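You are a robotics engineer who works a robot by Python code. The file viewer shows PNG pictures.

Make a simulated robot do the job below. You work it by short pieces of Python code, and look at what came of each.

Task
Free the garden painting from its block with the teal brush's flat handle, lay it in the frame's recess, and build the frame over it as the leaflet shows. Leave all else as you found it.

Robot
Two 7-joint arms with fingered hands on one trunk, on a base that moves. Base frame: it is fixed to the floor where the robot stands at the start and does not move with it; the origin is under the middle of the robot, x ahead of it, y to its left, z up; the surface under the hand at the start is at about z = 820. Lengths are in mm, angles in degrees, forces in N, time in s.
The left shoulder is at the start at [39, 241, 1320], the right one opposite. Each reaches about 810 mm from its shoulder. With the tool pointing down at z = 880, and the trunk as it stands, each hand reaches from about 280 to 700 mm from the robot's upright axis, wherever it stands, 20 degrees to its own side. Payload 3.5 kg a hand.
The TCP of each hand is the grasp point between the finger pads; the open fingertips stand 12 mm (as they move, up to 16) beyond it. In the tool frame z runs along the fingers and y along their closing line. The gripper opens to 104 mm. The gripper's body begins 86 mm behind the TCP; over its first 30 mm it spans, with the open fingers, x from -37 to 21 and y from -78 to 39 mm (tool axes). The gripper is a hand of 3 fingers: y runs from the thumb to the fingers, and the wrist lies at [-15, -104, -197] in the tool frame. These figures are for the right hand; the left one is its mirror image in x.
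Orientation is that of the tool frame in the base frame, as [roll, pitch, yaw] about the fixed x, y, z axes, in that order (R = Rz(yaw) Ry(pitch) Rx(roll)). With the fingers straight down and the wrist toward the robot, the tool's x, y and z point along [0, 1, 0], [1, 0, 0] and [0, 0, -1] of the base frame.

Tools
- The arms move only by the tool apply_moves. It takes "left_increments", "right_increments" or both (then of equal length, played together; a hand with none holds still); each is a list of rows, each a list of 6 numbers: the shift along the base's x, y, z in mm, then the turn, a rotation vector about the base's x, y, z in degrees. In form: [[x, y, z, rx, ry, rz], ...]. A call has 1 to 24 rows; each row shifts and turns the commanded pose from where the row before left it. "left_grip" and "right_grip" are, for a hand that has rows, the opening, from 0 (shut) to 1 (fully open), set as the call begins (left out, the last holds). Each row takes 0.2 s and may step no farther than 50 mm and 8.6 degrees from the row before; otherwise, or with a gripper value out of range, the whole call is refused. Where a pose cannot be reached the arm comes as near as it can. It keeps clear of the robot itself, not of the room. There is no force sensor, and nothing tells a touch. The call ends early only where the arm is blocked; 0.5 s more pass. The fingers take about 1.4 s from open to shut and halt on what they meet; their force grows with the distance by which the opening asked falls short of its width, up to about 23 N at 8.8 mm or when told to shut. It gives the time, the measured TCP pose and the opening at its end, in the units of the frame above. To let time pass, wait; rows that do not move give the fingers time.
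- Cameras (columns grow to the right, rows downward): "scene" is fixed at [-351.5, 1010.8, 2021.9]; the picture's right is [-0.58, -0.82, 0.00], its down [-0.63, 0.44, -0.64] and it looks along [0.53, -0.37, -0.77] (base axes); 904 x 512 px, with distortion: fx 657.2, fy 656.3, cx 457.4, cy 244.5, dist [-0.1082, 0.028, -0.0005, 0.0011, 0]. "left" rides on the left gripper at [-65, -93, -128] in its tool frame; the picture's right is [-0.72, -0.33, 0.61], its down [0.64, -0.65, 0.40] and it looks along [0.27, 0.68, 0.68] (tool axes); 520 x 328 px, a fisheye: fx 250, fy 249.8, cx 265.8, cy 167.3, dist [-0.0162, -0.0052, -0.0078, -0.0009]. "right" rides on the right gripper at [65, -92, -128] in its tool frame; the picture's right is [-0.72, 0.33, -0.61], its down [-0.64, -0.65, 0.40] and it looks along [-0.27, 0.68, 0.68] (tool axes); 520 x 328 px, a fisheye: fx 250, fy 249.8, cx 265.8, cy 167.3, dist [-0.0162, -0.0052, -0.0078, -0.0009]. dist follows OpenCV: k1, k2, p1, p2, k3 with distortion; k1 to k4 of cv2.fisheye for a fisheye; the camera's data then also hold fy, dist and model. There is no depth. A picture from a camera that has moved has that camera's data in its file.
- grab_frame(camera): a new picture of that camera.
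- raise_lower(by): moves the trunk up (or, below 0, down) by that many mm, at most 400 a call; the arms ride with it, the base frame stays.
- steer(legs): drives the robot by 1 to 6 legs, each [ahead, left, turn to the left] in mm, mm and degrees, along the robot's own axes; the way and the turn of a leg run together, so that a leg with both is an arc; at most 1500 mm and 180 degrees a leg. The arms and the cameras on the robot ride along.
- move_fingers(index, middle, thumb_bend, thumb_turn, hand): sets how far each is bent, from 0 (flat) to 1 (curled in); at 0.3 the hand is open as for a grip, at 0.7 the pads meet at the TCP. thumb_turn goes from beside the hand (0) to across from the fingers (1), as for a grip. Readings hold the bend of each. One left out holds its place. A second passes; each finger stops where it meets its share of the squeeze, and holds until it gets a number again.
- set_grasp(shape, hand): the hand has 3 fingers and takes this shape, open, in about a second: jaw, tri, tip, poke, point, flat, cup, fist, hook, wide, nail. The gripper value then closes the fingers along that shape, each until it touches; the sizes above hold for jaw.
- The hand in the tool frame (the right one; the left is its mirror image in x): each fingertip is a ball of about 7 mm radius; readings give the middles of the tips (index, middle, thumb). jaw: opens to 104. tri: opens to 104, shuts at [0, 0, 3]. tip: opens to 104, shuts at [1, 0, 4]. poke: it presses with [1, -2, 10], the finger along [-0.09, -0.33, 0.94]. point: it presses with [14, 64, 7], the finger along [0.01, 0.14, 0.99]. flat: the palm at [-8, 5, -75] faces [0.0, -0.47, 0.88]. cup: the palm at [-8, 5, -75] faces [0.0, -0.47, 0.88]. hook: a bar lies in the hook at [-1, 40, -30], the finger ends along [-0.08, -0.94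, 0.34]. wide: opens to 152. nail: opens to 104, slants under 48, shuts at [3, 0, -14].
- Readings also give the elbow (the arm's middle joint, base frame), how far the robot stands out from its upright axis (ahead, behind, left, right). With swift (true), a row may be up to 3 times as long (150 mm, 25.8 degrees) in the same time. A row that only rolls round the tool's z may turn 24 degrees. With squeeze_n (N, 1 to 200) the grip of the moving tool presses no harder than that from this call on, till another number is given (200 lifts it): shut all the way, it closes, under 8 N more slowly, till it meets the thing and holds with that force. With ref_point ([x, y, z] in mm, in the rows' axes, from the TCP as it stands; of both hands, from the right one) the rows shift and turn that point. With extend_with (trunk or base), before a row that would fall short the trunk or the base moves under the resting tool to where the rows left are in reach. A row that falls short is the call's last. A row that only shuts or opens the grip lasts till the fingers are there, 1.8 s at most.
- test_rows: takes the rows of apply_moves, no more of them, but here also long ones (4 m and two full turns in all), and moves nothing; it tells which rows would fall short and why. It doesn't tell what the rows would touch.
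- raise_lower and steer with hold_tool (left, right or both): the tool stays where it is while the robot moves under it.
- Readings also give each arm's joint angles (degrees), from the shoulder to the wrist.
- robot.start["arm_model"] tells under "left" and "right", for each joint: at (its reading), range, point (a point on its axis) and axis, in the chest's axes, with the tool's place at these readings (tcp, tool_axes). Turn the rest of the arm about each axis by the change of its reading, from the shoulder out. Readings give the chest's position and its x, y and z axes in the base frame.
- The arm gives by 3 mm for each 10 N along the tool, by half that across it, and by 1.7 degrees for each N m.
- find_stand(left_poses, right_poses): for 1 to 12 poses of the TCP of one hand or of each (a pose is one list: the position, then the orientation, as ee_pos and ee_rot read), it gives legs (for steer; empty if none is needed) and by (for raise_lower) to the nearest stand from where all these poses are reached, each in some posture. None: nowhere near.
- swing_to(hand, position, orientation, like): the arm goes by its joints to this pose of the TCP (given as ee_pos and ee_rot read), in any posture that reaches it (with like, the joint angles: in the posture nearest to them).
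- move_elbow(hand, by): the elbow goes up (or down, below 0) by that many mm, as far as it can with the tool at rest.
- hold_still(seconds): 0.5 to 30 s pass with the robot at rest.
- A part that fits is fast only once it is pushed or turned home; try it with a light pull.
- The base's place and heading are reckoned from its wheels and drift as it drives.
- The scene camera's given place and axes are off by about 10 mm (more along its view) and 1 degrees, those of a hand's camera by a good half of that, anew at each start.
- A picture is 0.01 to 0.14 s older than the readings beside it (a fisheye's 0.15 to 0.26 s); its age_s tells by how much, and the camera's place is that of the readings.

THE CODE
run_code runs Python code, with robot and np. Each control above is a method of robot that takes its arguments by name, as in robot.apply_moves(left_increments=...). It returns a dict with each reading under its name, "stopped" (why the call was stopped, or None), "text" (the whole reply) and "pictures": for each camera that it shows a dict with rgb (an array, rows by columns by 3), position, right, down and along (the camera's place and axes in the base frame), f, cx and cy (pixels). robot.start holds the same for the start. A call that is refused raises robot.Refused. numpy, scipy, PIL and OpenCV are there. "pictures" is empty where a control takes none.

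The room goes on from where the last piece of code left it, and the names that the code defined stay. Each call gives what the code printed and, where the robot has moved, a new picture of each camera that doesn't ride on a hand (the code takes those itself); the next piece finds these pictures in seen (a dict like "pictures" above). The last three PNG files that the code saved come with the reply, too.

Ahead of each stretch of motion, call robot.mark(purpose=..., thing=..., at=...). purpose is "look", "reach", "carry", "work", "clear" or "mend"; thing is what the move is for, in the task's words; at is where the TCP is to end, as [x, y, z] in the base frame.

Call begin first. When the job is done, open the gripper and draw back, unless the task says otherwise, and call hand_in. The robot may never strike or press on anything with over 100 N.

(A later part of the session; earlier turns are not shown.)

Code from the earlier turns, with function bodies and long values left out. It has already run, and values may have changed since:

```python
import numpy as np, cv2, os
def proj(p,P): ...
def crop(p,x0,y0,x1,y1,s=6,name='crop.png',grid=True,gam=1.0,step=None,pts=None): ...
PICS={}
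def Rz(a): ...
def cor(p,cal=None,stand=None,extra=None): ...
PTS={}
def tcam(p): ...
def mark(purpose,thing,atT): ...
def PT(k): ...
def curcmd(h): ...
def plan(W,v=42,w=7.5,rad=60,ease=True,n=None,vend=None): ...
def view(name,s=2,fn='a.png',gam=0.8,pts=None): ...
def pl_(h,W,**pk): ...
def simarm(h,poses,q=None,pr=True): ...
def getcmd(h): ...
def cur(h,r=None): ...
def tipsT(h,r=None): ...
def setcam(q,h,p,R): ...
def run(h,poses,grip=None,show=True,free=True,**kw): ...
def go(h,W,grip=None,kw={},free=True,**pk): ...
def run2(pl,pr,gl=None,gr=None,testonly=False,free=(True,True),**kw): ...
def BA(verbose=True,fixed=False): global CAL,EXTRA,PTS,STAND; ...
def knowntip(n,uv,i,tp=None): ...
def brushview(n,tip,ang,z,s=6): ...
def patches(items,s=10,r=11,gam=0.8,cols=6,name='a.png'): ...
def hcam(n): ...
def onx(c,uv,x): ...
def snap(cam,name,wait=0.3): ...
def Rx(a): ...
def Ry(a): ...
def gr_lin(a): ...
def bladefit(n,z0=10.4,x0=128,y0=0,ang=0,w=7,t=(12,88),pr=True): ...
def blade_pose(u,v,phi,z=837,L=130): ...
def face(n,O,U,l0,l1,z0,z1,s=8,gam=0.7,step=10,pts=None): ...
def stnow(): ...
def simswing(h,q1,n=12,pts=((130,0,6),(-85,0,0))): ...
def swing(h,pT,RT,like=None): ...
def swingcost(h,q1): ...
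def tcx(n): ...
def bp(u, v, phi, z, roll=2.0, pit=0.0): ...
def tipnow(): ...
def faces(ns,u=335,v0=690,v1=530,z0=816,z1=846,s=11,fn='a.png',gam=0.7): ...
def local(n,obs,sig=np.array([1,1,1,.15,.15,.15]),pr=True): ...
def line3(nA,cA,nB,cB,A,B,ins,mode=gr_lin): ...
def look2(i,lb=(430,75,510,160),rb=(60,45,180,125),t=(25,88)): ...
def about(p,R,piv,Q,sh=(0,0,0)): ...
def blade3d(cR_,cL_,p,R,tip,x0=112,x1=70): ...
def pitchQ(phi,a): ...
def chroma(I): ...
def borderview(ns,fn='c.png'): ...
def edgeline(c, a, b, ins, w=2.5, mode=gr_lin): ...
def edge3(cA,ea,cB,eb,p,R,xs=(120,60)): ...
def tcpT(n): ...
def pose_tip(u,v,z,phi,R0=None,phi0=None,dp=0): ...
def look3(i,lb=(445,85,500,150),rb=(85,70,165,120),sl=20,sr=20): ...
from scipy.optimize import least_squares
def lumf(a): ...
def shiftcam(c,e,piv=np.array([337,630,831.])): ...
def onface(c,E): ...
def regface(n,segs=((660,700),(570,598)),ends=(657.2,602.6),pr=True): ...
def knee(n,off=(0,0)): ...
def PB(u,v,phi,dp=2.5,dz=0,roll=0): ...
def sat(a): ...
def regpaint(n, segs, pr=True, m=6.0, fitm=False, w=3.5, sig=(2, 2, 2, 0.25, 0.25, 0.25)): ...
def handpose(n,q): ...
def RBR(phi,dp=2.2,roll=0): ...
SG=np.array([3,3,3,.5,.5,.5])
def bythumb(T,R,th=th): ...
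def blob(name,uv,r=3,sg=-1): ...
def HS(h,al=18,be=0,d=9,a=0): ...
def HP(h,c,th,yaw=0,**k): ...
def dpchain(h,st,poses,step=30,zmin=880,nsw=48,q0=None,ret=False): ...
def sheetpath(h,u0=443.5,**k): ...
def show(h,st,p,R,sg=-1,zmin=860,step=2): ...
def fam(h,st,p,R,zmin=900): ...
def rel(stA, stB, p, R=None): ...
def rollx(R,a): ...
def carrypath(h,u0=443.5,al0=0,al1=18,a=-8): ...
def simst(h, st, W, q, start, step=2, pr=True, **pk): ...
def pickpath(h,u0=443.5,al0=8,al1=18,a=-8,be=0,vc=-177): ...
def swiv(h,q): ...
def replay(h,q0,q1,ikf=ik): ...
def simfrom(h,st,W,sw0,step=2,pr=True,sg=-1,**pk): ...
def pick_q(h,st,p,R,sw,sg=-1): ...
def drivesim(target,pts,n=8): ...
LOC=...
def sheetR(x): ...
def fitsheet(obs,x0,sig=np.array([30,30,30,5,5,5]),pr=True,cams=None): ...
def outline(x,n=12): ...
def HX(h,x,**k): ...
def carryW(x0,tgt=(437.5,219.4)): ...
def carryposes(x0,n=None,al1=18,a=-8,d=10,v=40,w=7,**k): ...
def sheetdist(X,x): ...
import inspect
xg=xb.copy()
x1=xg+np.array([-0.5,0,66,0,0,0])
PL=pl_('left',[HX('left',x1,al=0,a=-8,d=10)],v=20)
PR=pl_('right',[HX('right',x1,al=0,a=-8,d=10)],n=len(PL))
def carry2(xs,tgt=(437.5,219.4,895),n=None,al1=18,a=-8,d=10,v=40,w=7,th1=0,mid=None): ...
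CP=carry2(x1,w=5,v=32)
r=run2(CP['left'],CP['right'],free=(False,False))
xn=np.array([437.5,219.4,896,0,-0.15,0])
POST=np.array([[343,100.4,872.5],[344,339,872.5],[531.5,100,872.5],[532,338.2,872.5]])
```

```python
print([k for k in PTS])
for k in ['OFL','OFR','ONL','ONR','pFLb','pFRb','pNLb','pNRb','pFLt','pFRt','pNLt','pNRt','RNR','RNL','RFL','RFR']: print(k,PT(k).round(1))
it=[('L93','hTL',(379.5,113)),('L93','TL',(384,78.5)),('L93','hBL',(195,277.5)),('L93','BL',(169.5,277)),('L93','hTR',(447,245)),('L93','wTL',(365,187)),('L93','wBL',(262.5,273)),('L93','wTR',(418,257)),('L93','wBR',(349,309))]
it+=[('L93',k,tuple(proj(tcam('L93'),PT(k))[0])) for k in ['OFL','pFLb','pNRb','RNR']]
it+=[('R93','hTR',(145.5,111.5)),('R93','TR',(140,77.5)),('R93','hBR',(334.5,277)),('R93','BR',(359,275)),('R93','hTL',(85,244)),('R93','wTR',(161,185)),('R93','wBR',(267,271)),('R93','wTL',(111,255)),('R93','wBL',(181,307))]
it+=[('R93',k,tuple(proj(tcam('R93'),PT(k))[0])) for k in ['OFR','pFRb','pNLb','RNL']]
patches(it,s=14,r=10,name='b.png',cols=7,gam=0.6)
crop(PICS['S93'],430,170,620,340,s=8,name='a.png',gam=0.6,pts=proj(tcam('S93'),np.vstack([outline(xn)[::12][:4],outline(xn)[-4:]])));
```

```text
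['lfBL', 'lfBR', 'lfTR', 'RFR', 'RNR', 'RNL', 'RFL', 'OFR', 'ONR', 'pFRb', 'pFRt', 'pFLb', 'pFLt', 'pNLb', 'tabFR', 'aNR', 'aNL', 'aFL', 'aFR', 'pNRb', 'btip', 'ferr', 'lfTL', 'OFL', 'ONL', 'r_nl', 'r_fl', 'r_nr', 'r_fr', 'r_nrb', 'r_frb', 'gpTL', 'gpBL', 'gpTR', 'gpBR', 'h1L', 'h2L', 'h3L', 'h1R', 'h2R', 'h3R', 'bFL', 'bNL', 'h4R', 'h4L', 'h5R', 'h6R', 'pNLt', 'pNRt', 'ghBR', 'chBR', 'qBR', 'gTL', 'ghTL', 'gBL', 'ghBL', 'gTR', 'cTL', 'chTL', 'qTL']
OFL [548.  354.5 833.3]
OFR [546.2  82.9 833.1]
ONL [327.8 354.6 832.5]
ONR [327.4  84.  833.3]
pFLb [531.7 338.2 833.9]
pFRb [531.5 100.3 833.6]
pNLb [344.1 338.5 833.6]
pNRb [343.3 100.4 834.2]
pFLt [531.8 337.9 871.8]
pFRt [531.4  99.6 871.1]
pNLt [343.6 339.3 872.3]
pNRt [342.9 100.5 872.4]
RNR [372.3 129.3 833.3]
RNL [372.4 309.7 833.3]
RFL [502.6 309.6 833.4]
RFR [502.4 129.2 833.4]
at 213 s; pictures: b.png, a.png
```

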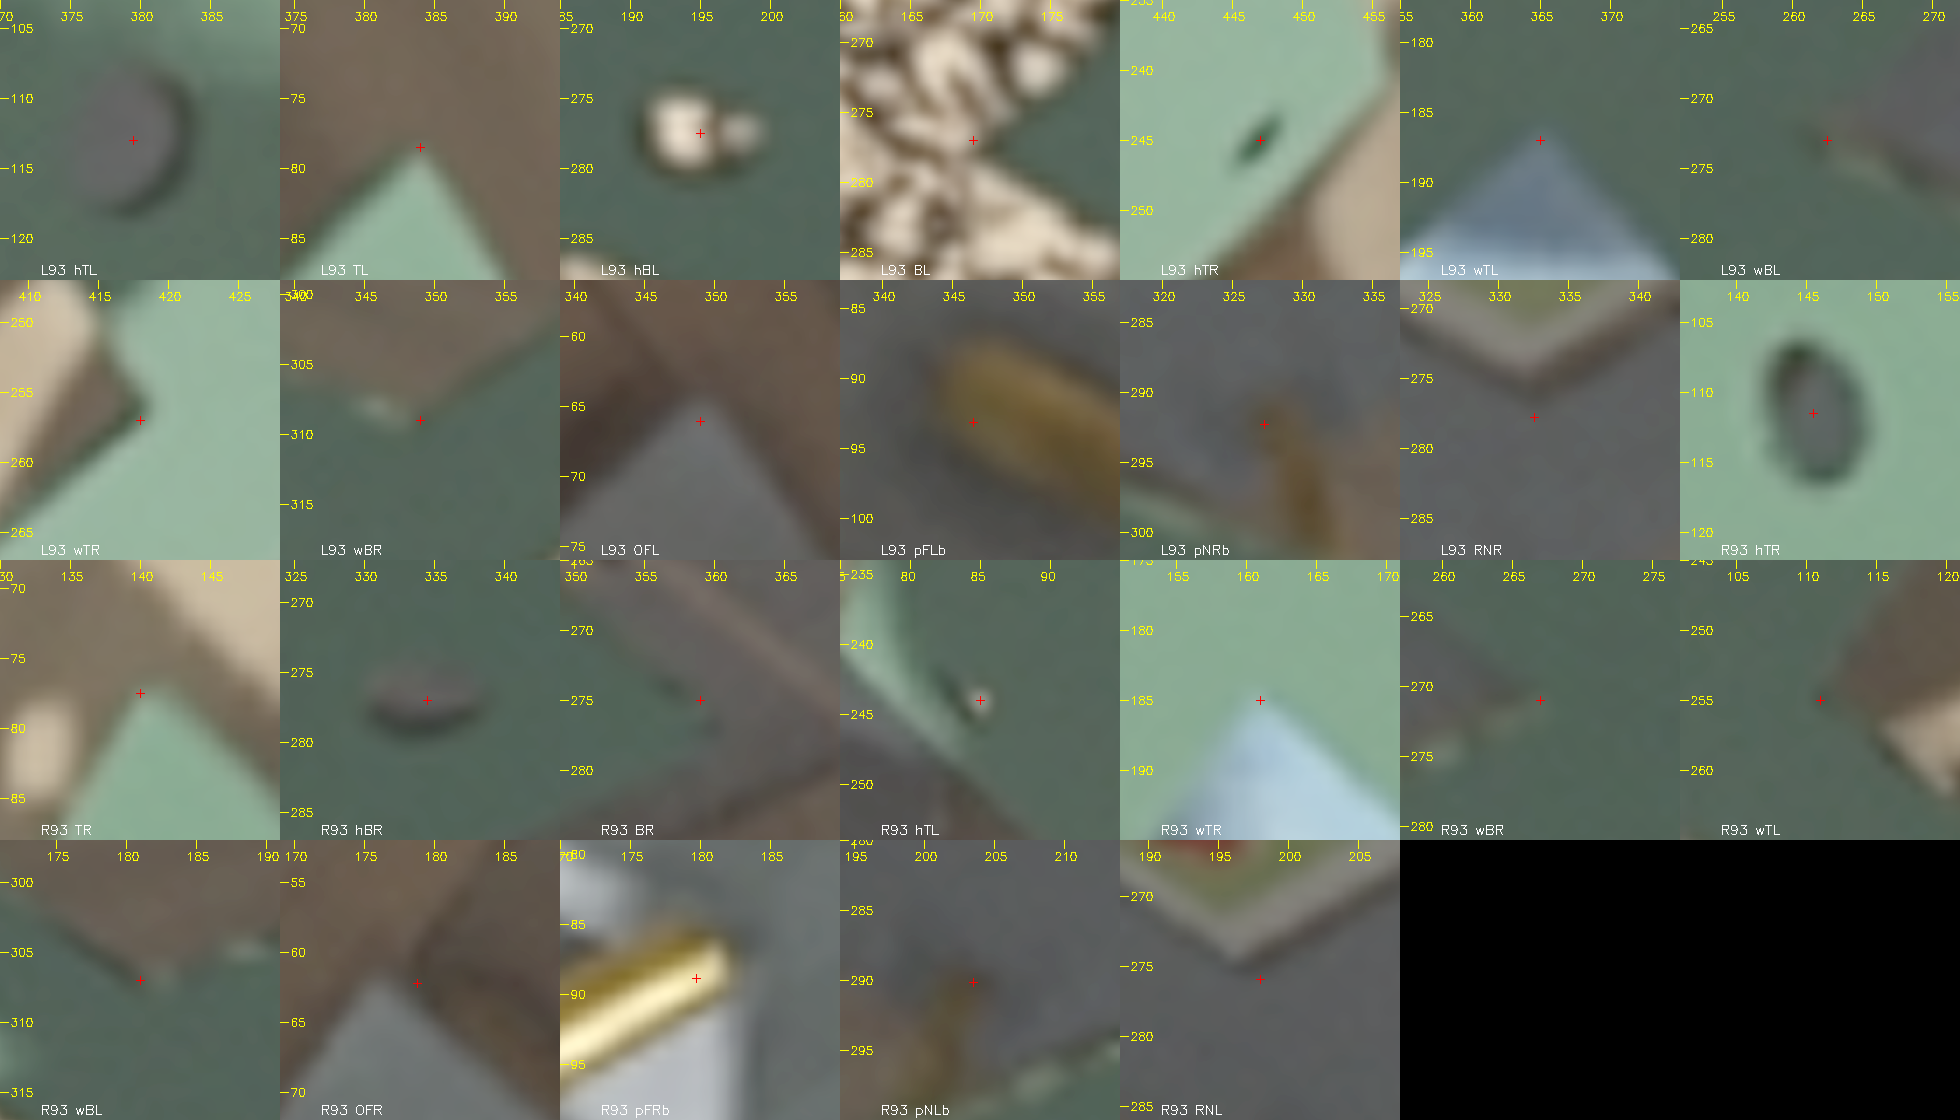

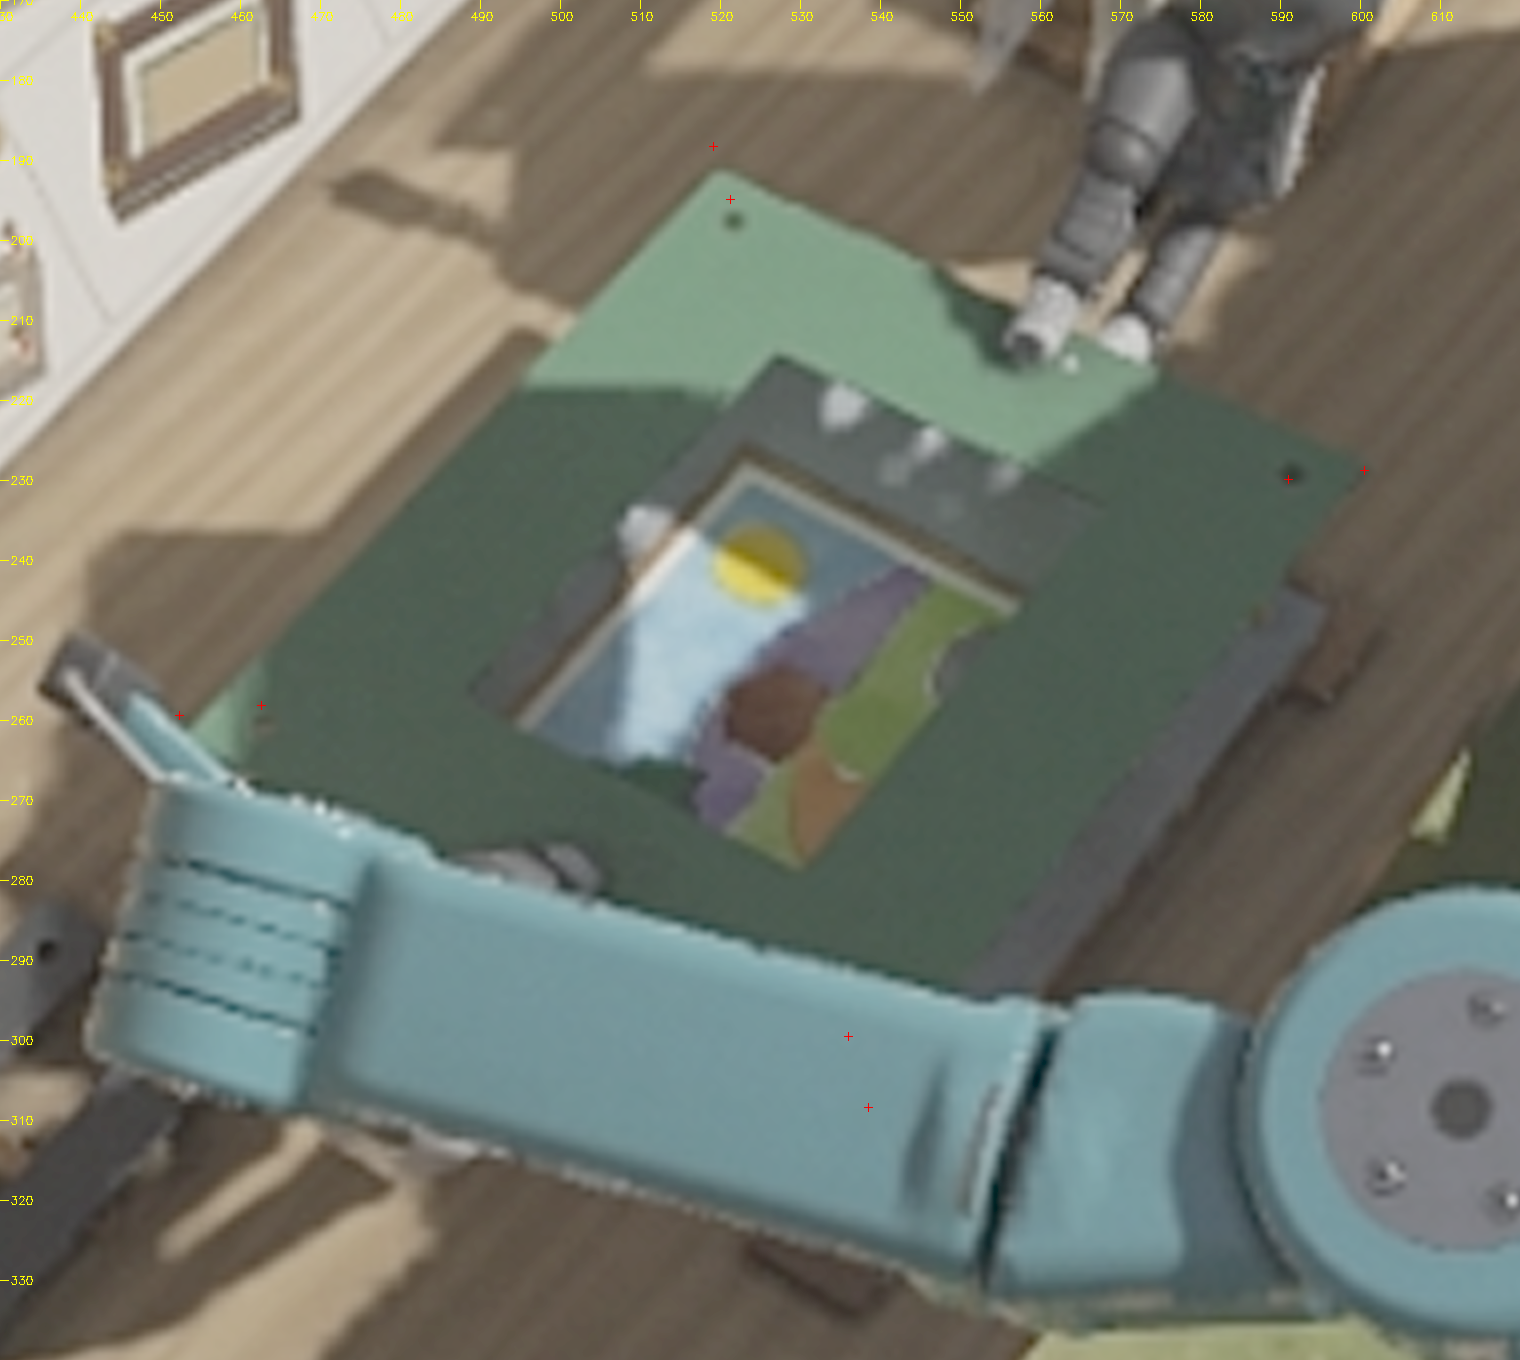

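```python
print(SG)
FL_={'OFL':(110,135,0),'OFR':(110,-135,0),'ONL':(-110,135,0),'ONR':(-110,-135,0),'pFLb':(94,119,0),'pFRb':(94,-119,0),'pNLb':(-94,119,0),'pNRb':(-94,-119,0),'RFL':(65,90,0),'RFR':(65,-90,0),'RNL':(-65,90,0),'RNR':(-65,-90,0),'pFLt':(94,119,38.5),'pFRt':(94,-119,38.5),'pNLt':(-94,119,38.5),'pNRt':(-94,-119,38.5)}
ff=lambda x: np.concatenate([x[:3]+Rz(x[3])@np.array(v,float)-PT(k) for k,v in FL_.items()])
s=least_squares(ff,[437.5,219.4,833.3,0],loss='soft_l1',f_scale=0.3); FX=s.x; print(FX.round(2), ff(FX).reshape(-1,3).round(1))
```

```text
[3.  3.  3.  0.5 0.5 0.5]
[437.51 219.32 833.41  -0.12] [[-0.2 -0.4  0.1]
 [ 1.1  1.2  0.3]
 [-0.  -0.   0.9]
 [-0.2  0.6  0.1]
 [ 0.  -0.1 -0.5]
 [-0.3 -0.1 -0.2]
 [-0.3 -0.  -0.2]
 [-0.   0.1 -0.8]
 [ 0.1 -0.4 -0. ]
 [-0.1 -0.1  0. ]
 [ 0.3 -0.2  0.1]
 [ 0.1  0.1  0.1]
 [-0.   0.2  0.1]
 [-0.2  0.5  0.8]
 [ 0.1 -0.8 -0.4]
 [ 0.4  0.  -0.5]]
at 213 s; pictures: none, as the robot has not moved
```

```python
FP={k:FX[:3]+Rz(FX[3])@np.array(v,float) for k,v in FL_.items()}
def WP(k): return FP[k] if k in FP else (PT(k) if isinstance(k,str) else np.array(k,float))
def camx(n,e): return tcam({k:v for k,v in cor(n,extra=e).items() if k!='cam'})
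def locpt(k,w):
    if not isinstance(k,str): return np.array([*k,0][:3],float)
    if k[0]=='w': return np.array([w[0]*(1 if k[1]=='T' else -1),w[1]*(1 if k[2]=='L' else -1),0])
    return np.array([*LOC[k],0.])
def joint(so,wo,x0,w0=(55,80),wsig=10,hs=np.array([1,1,1,.25,.25,.25]),ss=np.array([.5,.5,.5,.03,.03,.03]),xs=np.array([30,30,30,8,8,8]),pr=True,loc=locpt):
    N=sorted({o[0] for o in so+wo}); x0=np.array(x0,float)
    def f(z):
        x=z[:6]; w=z[6:8]; C={n:camx(n,z[8+6*i:14+6*i]) for i,n in enumerate(N)}; Rm=sheetR(x)
        r=[(proj(C[o[0]],x[:3]+Rm@loc(o[1],w))[0]-o[2])/(o[3] if len(o)>3 else 0.4) for o in so]+[(proj(C[o[0]],WP(o[1]))[0]-o[2])/(o[3] if len(o)>3 else 0.4) for o in wo]
        return np.r_[np.concatenate(r),(x-x0)/xs,(w-w0)/wsig,np.concatenate([z[8+6*i:14+6*i]/(ss if n[0]=='S' else hs) for i,n in enumerate(N)])]
    s=least_squares(f,np.r_[x0,w0,np.zeros(6*len(N))],loss='soft_l1',f_scale=1.5); sd=np.sqrt(np.diag(np.linalg.inv(s.jac.T@s.jac)))
    for i,n in enumerate(N): EXTRA[n]=s.x[8+6*i:14+6*i]
    if pr:
        print('x',s.x[:6].round(2),'sd',sd[:6].round(2),'w',s.x[6:8].round(1)); print({n:EXTRA[n].round(2).tolist() for n in N})
        print([(o[0],o[1],np.round(e*(o[3] if len(o)>3 else 0.4),1).tolist()) for o,e in zip(so+wo,s.fun[:2*len(so+wo)].reshape(-1,2)) if np.abs(e).max()>1.5])
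    return s.x[:6],s.x[6:8]
def holes(x): return {k:x[:3]+sheetR(x)@locpt(k,None) for k in('hTL','hTR','hBL','hBR')}
def offs(x):
    H=holes(x)
    for k,p in zip(('hTL','hTR','hBL','hBR'),('pFLt','pFRt','pNLt','pNRt')): print(k,(H[k]-FP[p]).round(1),end='  ')
    print()
so=[('L93','hTL',(379.3,113.1)),('L93','TL',(384.2,78)),('L93','hBL',(195,277.6)),('L93','BL',(169,277.5),.8),('L93','hTR',(446.9,245)),('L93','wTL',(365.2,186),.6),('L93','wBL',(261.5,273),.8),('L93','wTR',(419,256.5),.6),('L93','wBR',(348.5,309),.6),
('R93','hTR',(145.6,111.6)),('R93','TR',(140.8,76.5),.6),('R93','hBR',(334.3,277)),('R93','BR',(360.5,275.8),.8),('R93','hTL',(83.8,243.6),.6),('R93','wTR',(160.7,184.2),.6),('R93','wBR',(267.5,271.2),.6),('R93','wTL',(110.3,255.2),.8),('R93','wBL',(181.5,307.5),.6),
('S93','hTR',blob('S93',(521.7,197.4))),('S93','hBR',blob('S93',(591.6,229.3))),('S93','TR',(520,190.7)),('S93','wTR',(527.2,214.2)),('S93','wBL',(530,278.7)),('S93','wTL',(488.3,256.2),.6),('S93','wBR',(568.3,233.5),.8)]
wo=[('L93','OFL',(348.8,64),.6),('L93','pFLb',(347,92),.8),('L93','pNRb',(327.7,293),.8),('L93','RNR',(332.3,276.6)),('L93','h1R',blob('L93',(274,51.5),r=7),.8),('R93','OFR',(175.9,61.3),.6),('R93','pFRb',(179.8,88.3),.6),('R93','pNLb',(202.3,290.5),.8),('R93','RNL',(196.6,275.7)),('S93','RFR',(523,225.2),.5),('S93','ONR',(596,245.7),.6)]
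xs,wg=joint(so,wo,xn); offs(xs)
```

```text
x [436.2  219.44 893.79  -3.52   5.01  -5.35] sd [0.3  0.33 0.41 0.19 2.35 2.38] w [54.9 79.5]
{'L93': [-0.27, 1.6, 0.5, 0.02, 0.01, -0.13], 'R93': [0.08, 0.12, 0.47, 0.01, -0.16, 0.08], 'S93': [-0.01, -0.08, -0.04, -0.01, 0.0, 0.0]}
[('L93', 'TL', [-0.2, 0.6]), ('R93', 'hTR', [-0.0, -0.6]), ('R93', 'BR', [-0.1, 1.6]), ('L93', 'pFLb', [-0.4, -1.2]), ('L93', 'pNRb', [0.0, -2.1]), ('L93', 'RNR', [0.9, 0.2])]
hTL [-1.  -0.3 15.4]  hTR [-1.9 -0.3 16.8]  hBL [-0.7  0.5 27. ]  hBR [-1.6  0.5 28.3]
at 213 s; pictures: none, as the robot has not moved
```

```python
def flatR(x): return Rz(x[4])@Ry(-x[3])@Rx(x[5])
src=inspect.getsource(joint).replace('sheetR(x)','flatR(x)'); exec(src)
def holes(x): return {k:x[:3]+flatR(x)@locpt(k,None) for k in('hTL','hTR','hBL','hBR')}
def outlineF(x,n=12):
    P=(outline(np.zeros(6),n)); return x[:3]+P@flatR(x).T
xs,wg=joint(so,wo,xn); offs(xs)
for h in('left','right'):
    p,R=curcmd(h); print(h,((p-xs[:3])@flatR(xs)).round(1),((cur(h)[0]-xs[:3])@flatR(xs)).round(1))
```

```text
x [436.21 219.43 893.77  -3.51  -0.36  -0.39] sd [0.3  0.33 0.41 0.18 0.1  0.16] w [54.9 79.5]
{'L93': [-0.35, 1.48, 0.59, 0.04, -0.02, -0.15], 'R93': [0.01, 0.19, 0.4, -0.0, -0.18, 0.07], 'S93': [-0.0, -0.08, -0.04, -0.01, 0.0, 0.0]}
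[('L93', 'TL', [-0.2, 0.7]), ('R93', 'BR', [-0.0, 1.6]), ('L93', 'pFLb', [-0.4, -1.2]), ('L93', 'pNRb', [0.0, -2.1]), ('L93', 'RNR', [0.9, 0.1])]
hTL [-1.  -0.3 15.3]  hTR [-1.9 -0.3 16.9]  hBL [-0.7  0.5 26.8]  hBR [-1.6  0.5 28.4]  
left [ -7.2 124.9   1.6] [ -5.6 124.9   1.9]
right [  -6.3 -125.1   -0. ] [  -6.6 -124.5    0.4]
at 213 s; pictures: none, as the robot has not moved
```

```python
def sheetmove(xs,XT,v=12,w=2.5,n=None,rad=5,**k):
    P=plan([(np.array(x[:3],float),flatR(x)) for x in [xs]+list(XT)],v=v,w=w,n=n,rad=rad); R0=flatR(xs); out={}
    for h in('left','right'):
        p,R=curcmd(h); out[h]=[(c+Q@R0.T@(p-xs[:3]),Q@R0.T@R) for c,Q in P]
    return out
def tgt(z,du=0,dv=0,th=0,dy=0,ro=0): return np.array([FX[0]+du,FX[1]+dv,z,th,FX[3]+dy,ro])
M=sheetmove(xs,[tgt(878.5)],v=8,w=1.5); print(len(M['left']))
r=run2(M['left'],M['right'],free=(False,False))
snap('scene','S94'); snap('left','L94'); snap('right','R94')
xn=tgt(878.5)
def auto(n,x,sk,wk,w=None):
    c=tcx(n); return [(n,k,tuple(proj(c,x[:3]+flatR(x)@locpt(k,w if w is not None else wg))[0].round(1))) for k in sk]+[(n,k,tuple(proj(c,WP(k))[0].round(1))) for k in wk]
EXTRA['L94']=EXTRA['L93'];EXTRA['R94']=EXTRA['R93']
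it=auto('L94',xn,['hTL','TL','hBL','BL','hTR','wTL','wBL','wTR','wBR'],['OFL','pFLb','pNRb','RNR','h1R'])+auto('R94',xn,['hTR','TR','hBR','BR','hTL','wTR','wBR','wTL','wBL'],['OFR','pFRb','pNLb','RNL','pNRb'])
patches(it,s=14,r=10,name='a.png',cols=7,gam=0.6); print(it)
view('L94',3,'b.png'); view('R94',3,'c.png');
```

```text
4
left t 214.2 [430.8 344.  878.8] z [ 0.014 -0.949 -0.315] y [ 0.062  0.315 -0.947] w 0.0 elb [ 145.  429. 1116.] q [33, 53, -30, 59, 95, -82, 73]
right t 214.2 [431.5  94.8 878.2] z [ 0.017  0.954 -0.299] y [ 0.054 -0.299 -0.953] w 0.1 elb [ 204. -257. 1029.] q [37, -1, -48, 73, 47, -69, 132]
   err [array([-0.2,  0.4, -1.6]), array([0.1, 1. , 0. ])]
[('L94', 'hTL', (np.float64(380.6), np.float64(111.5))), ('L94', 'TL', (np.float64(384.9), np.float64(77.1))), ('L94', 'hBL', (np.float64(195.0), np.float64(278.5))), ('L94', 'BL', (np.float64(169.0), np.float64(279.2))), ('L94', 'hTR', (np.float64(447.7), np.float64(244.5))), ('L94', 'wTL', (np.float64(366.7), np.float64(185.8))), ('L94', 'wBL', (np.float64(261.3), np.float64(273.1))), ('L94', 'wTR', (np.float64(420.2), np.float64(255.6))), ('L94', 'wBR', (np.float64(349.9), np.float64(309.6))), ('L94', 'OFL', (np.float64(351.1), np.float64(68.3))), ('L94', 'pFLb', (np.float64(348.7), np.float64(96.1))), ('L94', 'pNRb', (np.float64(330.2), np.float64(304.0))), ('L94', 'RNR', (np.float64(335.9), np.float64(289.5))), ('L94', 'h1R', (np.float64(273.3), np.float64(56.2))), ('R94', 'hTR', (np.float64(144.9), np.float64(113.7))), ('R94', 'TR', (np.float64(139.7), np.float64(79.4))), ('R94', 'hBR', (np.float64(334.7), np.float64(278.2))), ('R94', 'BR', (np.float64(360.8), np.float64(278.8))), ('R94', 'hTL', (np.float64(83.3), np.float64(245.7))), ('R94', 'wTR', (np.float64(160.8), np.float64(187.6))), ('R94',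 'wBR', (np.float64(268.0), np.float64(273.1))), ('R94', 'wTL', (np.float64(110.6), np.float64(256.5))), ('R94', 'wBL', (np.float64(181.5), np.float64(309.1))), ('R94', 'OFR', (np.float64(174.6), np.float64(68.8))), ('R94', 'pFRb', (np.float64(177.6), np.float64(96.8))), ('R94', 'pNLb', (np.float64(201.4), np.float64(302.9))), ('R94', 'RNL', (np.float64(195.4), np.float64(288.7))), ('R94', 'pNRb', (np.float64(333.4), np.float64(240.7)))]
at 214 s; pictures: scene, a.png, b.png, c.png
```

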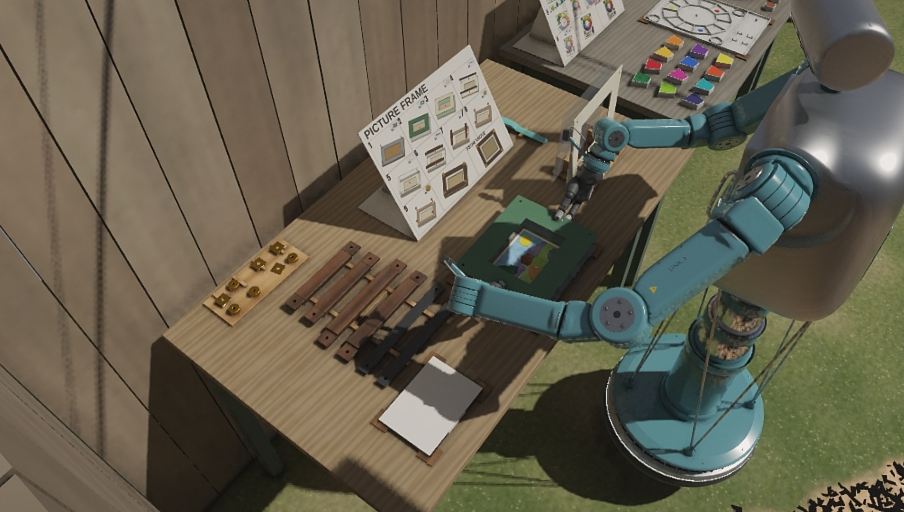

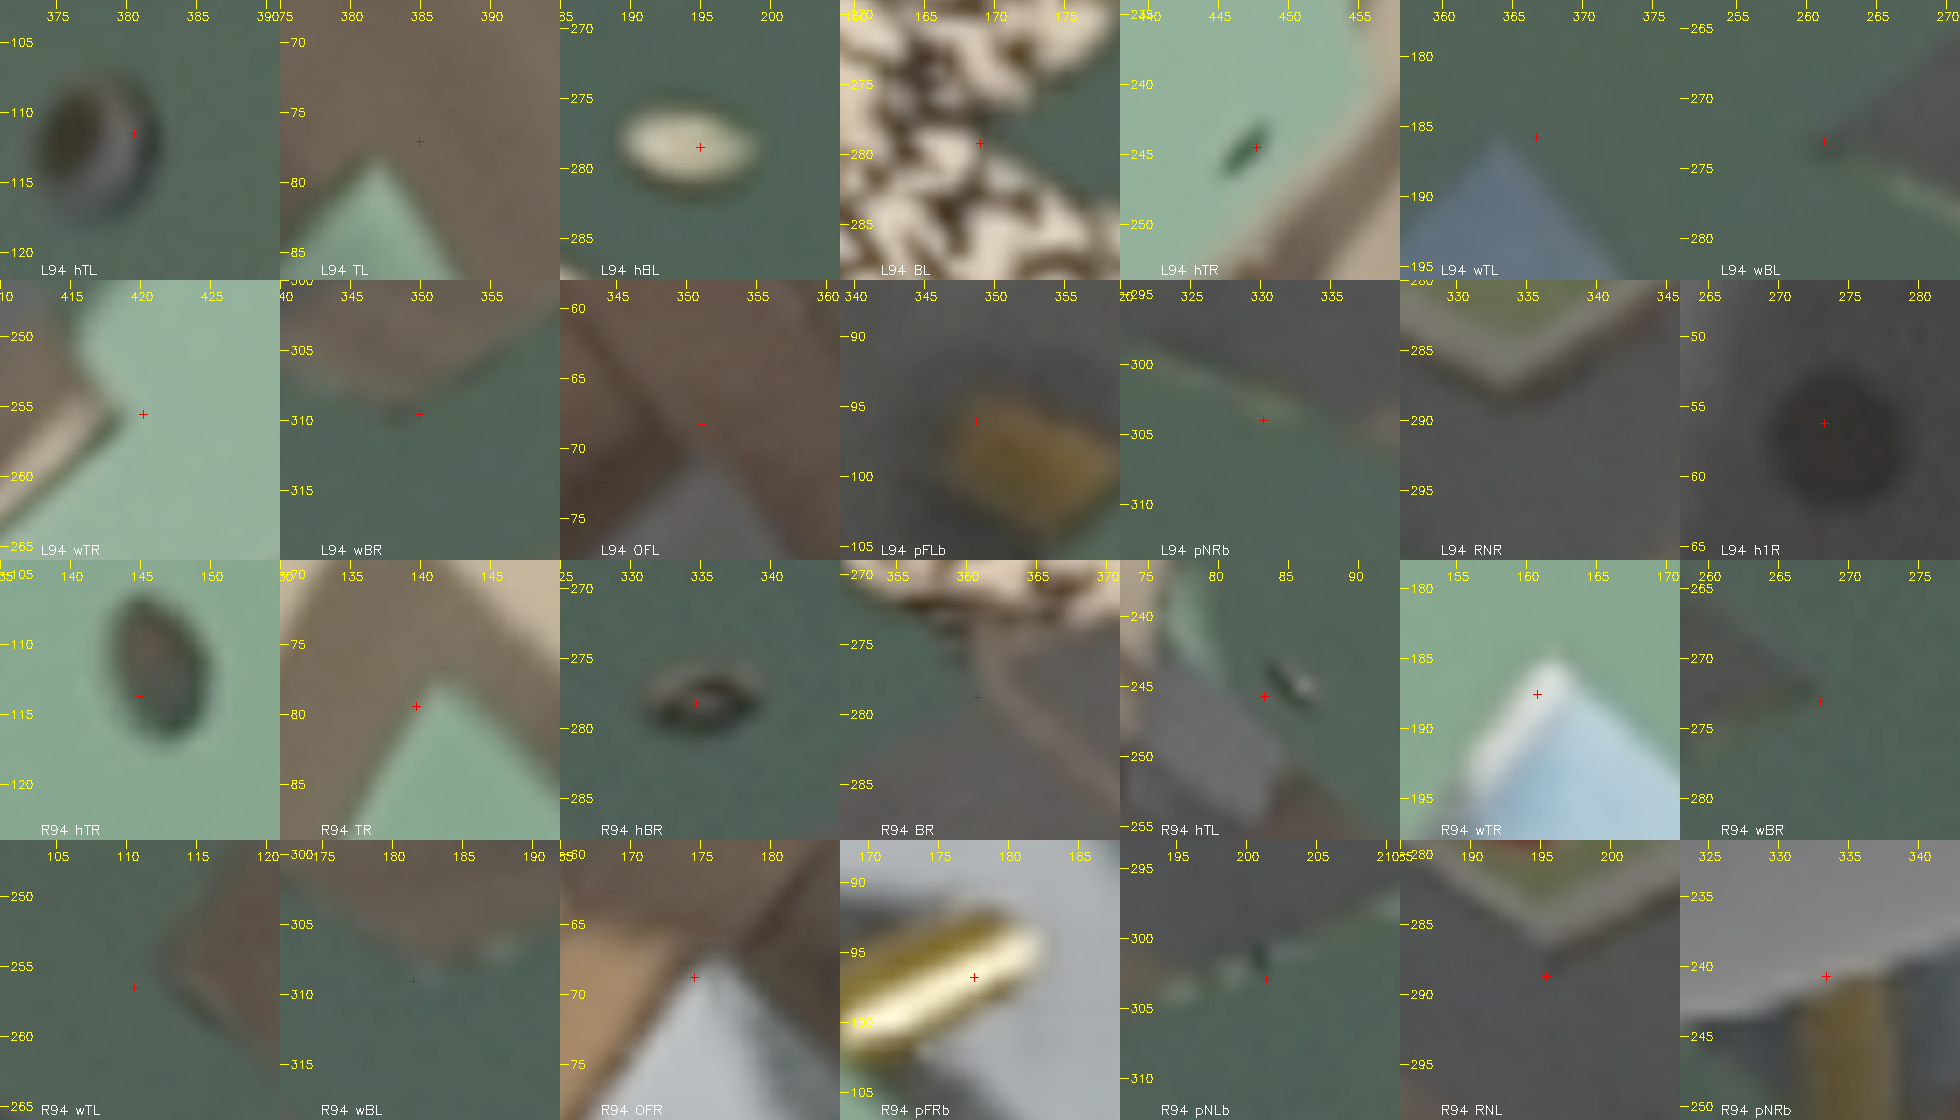

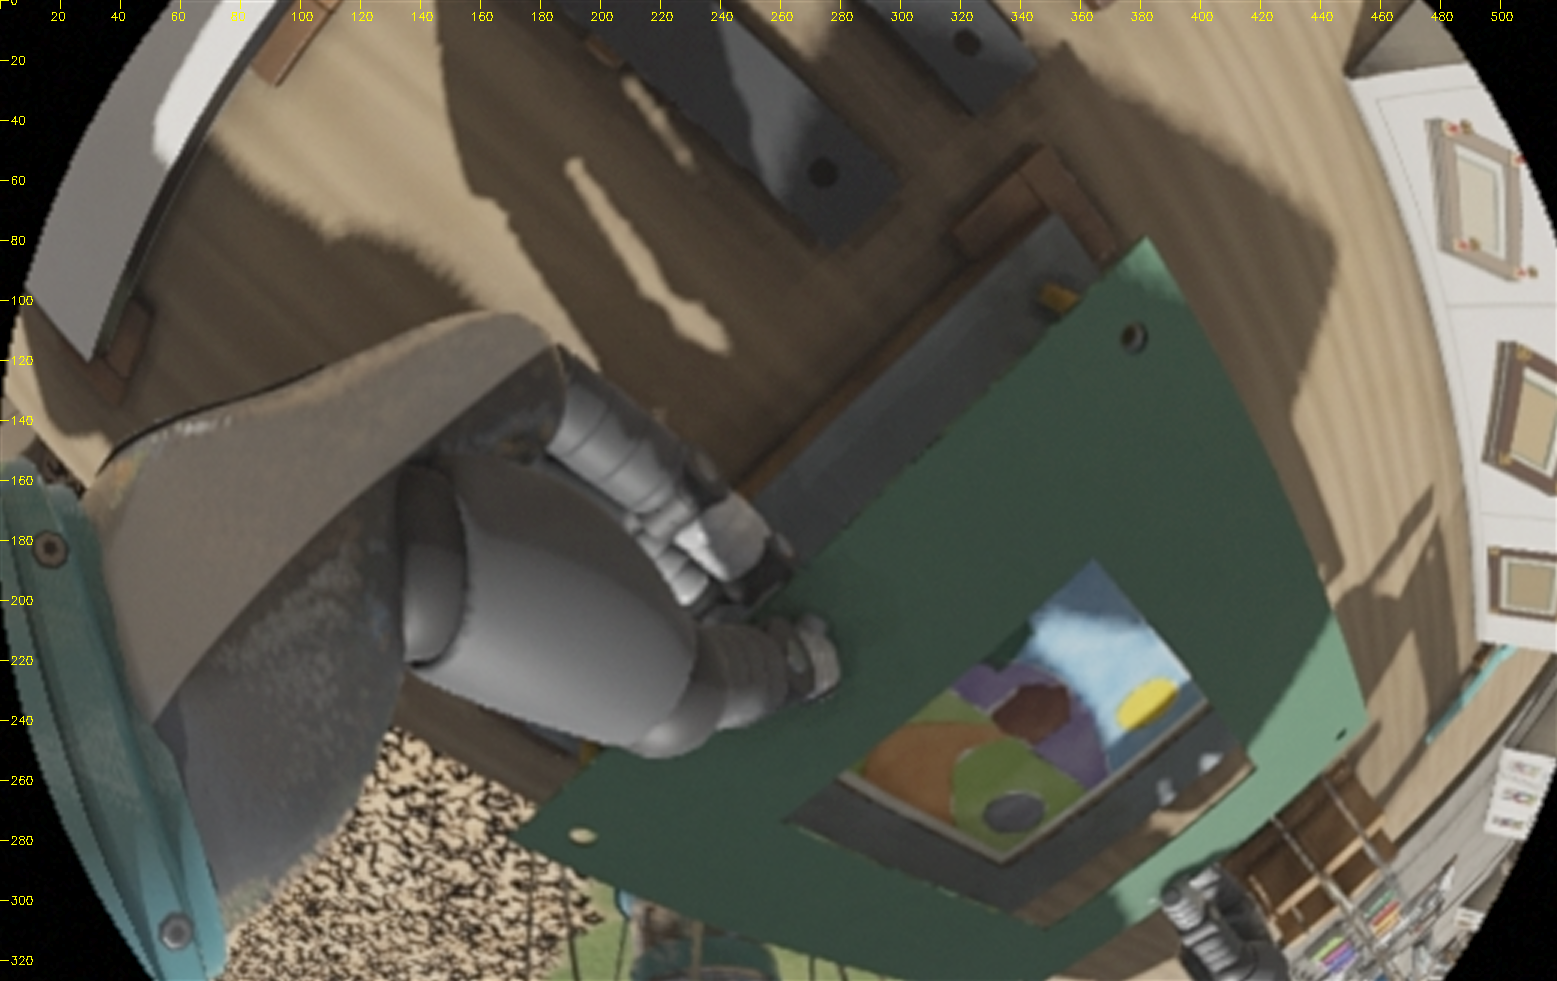

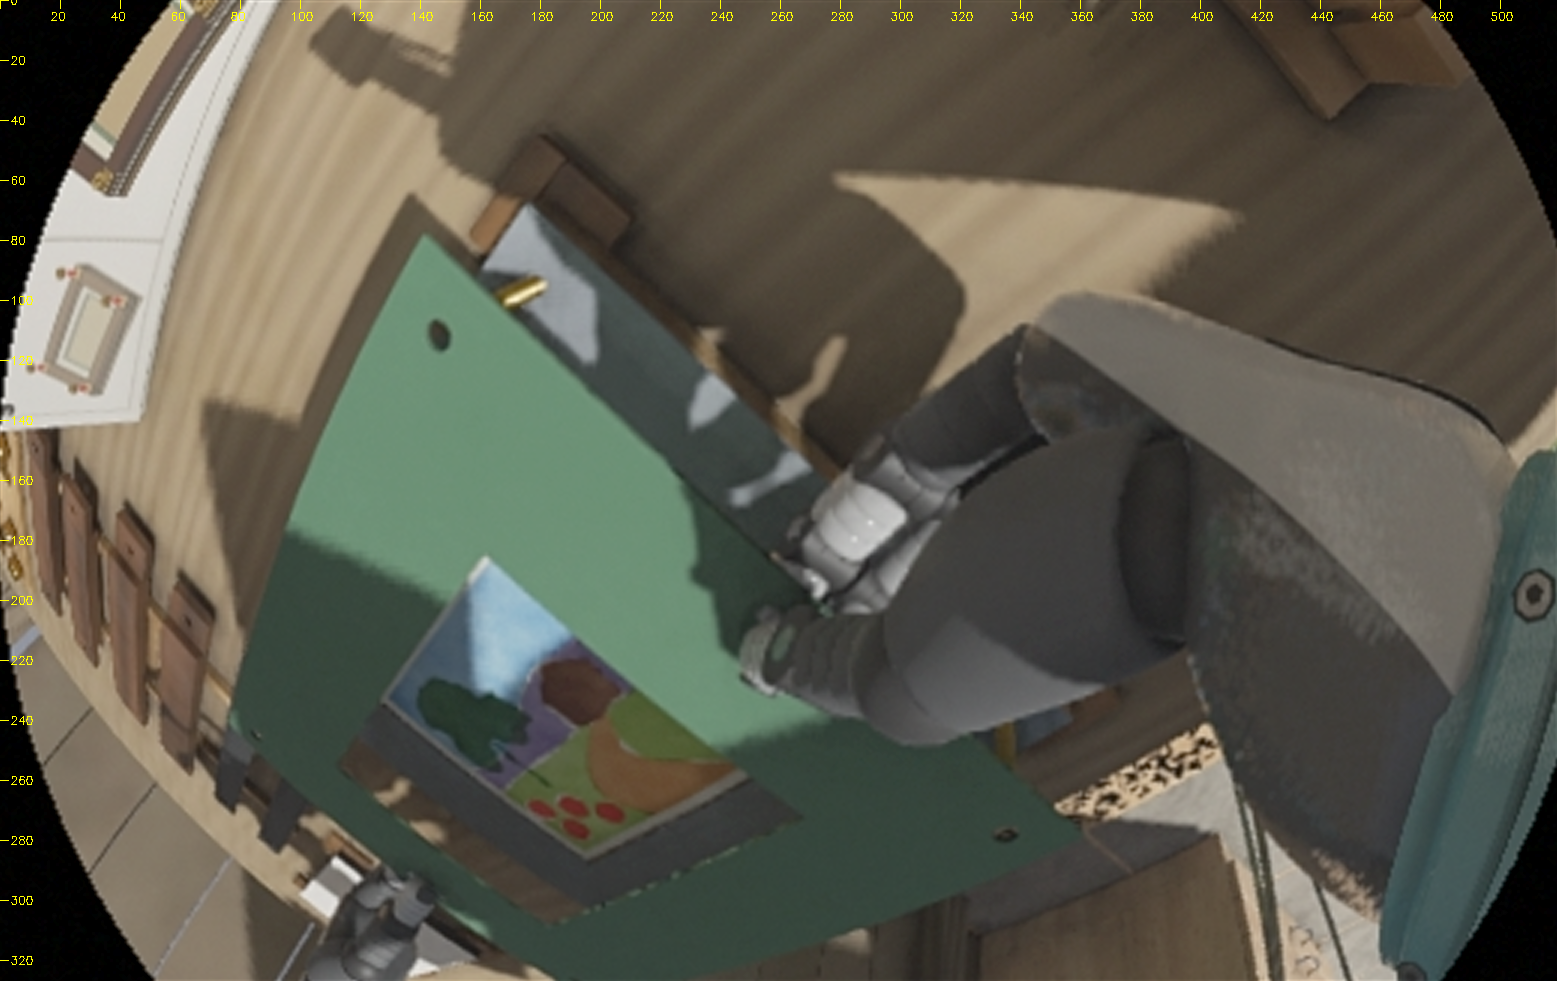

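```python
so=[('L94','hTL',(377.9,112.6)),('L94','TL',(382,78)),('L94','hBL',(194.3,278.6)),('L94','hTR',(447.1,244.9)),('L94','wTL',(364.2,185.6),.6),('L94','wBL',(260.5,273.8),.8),('L94','wTR',(418.8,256.3),.6),('L94','wBR',(348.5,309.5),.6),
('R94','hTR',(146.4,111.9)),('R94','TR',(141.7,77),.6),('R94','hBR',(335,278.8)),('R94','hTL',(85,244.9),.6),('R94','wTR',(162,184.6),.6),('R94','wBR',(268,272.7),.6),('R94','wTL',(112,255.8),.8),('R94','wBL',(182.5,308),.6)]
wo=[('L94','OFL',(351.3,69.8),.6),('L94','pFLb',(350.3,98.3),.8),('L94','RNR',(333.6,289.2)),('L94','h1R',(274.2,57.6),.8),('L94','h2R',blob('L94',(322.5,14),r=7),.8),('R94','OFR',(175.6,66.5),.6),('R94','pFRb',(179.3,95.2),.6),('R94','RNL',(195.4,287.8))]
xs,_=joint(so,wo,xn,w0=wg,wsig=0.2); offs(xs)
crop(PICS['S94'],430,170,620,340,s=8,name='a.png',gam=0.6,pts=proj(tcam('S94'),np.vstack([outlineF(xs)[::12][:4],outlineF(xs)[-4:]])));
print(proj(tcx('L94'),FP['pFLt']),proj(tcx('R94'),FP['pFRt']))
```

```text
x [437.51 219.73 878.38  -0.81   0.05  -0.23] sd [0.32 0.33 0.43 0.22 0.11 0.18] w [54.9 79.5]
{'L94': [-0.13, 0.16, -0.49, 0.27, 0.02, 0.22], 'R94': [-0.39, 1.23, 0.31, 0.03, -0.03, 0.21]}
[('L94', 'hTR', [-0.8, -0.0]), ('R94', 'hTL', [-0.2, -1.1]), ('R94', 'wTR', [-0.3, 0.9]), ('L94', 'pFLb', [-1.5, -0.7]), ('L94', 'RNR', [1.1, 0.3])]
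hTL [-0.4  0.7  4.7]  hTR [0.4 0.7 5.6]  hBL [-0.3  0.1  7.3]  hBR [0.4 0.1 8.3]  
[[374.89115825 110.70943034]] [[151.90558799 108.78925678]]
at 214 s; pictures: a.png
```

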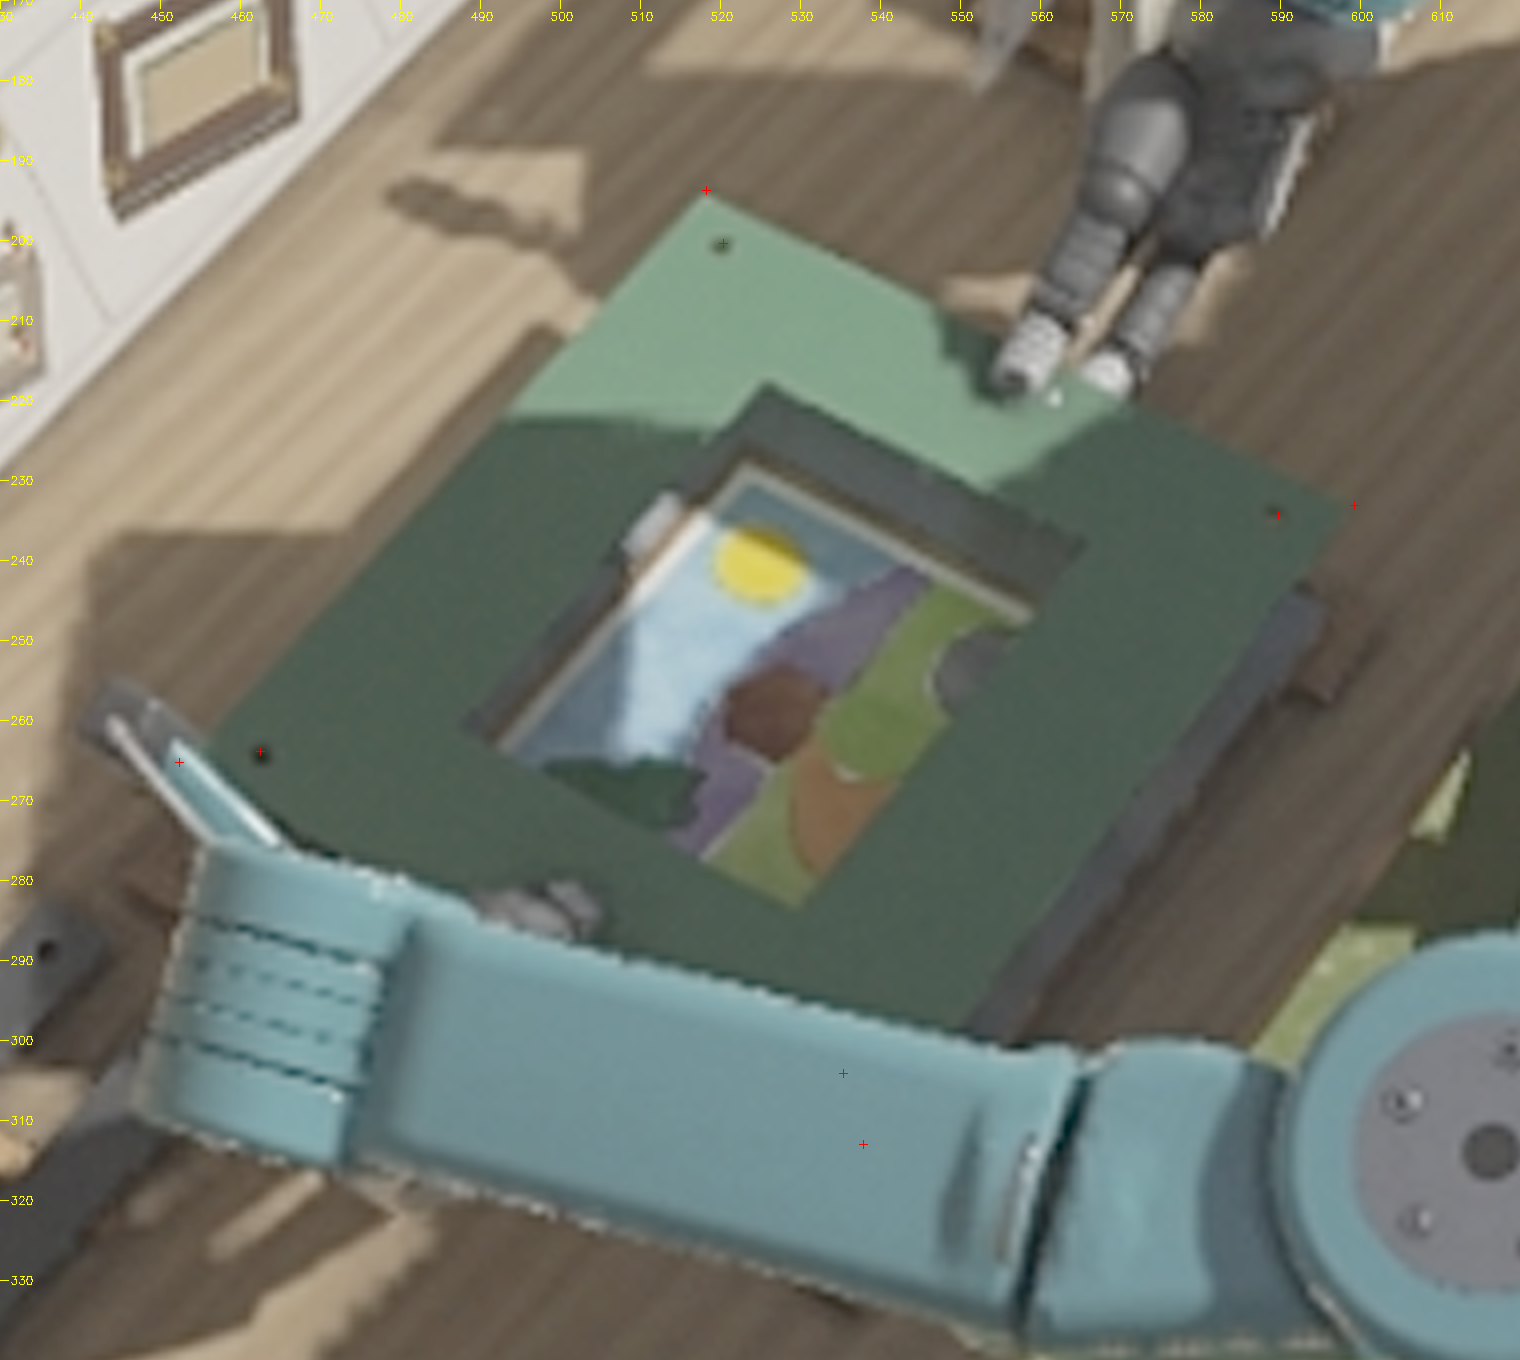

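```python
M=sheetmove(xs,[tgt(876,th=-0.3),tgt(866,th=-0.3)],v=3.5,w=1,rad=1); print(len(M['left']))
r=run2(M['left'],M['right'],free=(False,False))
snap('scene','S95'); snap('left','L95'); snap('right','R95')
view('L95',3,'b.png'); view('R95',3,'c.png');
crop(PICS['S95'],430,170,620,340,s=8,name='a.png',gam=0.6);
```

```text
5
left t 215.6 [431.6 343.4 867.2] z [ 0.018 -0.948 -0.318] y [ 0.067  0.318 -0.946] w 0.0 elb [ 148.  427. 1108.] q [33, 52, -30, 56, 94, -81, 71]
right t 215.6 [431.3  94.1 865.7] z [ 0.021  0.954 -0.3  ] y [ 0.067 -0.301 -0.951] w 0.1 elb [ 201. -255. 1029.] q [36, -1, -49, 72, 46, -67, 131]
   err [array([ 0.3, -0.2, -1.1]), array([0.4, 0.7, 0.3])]
at 216 s; pictures: scene, b.png, c.png, a.png
```

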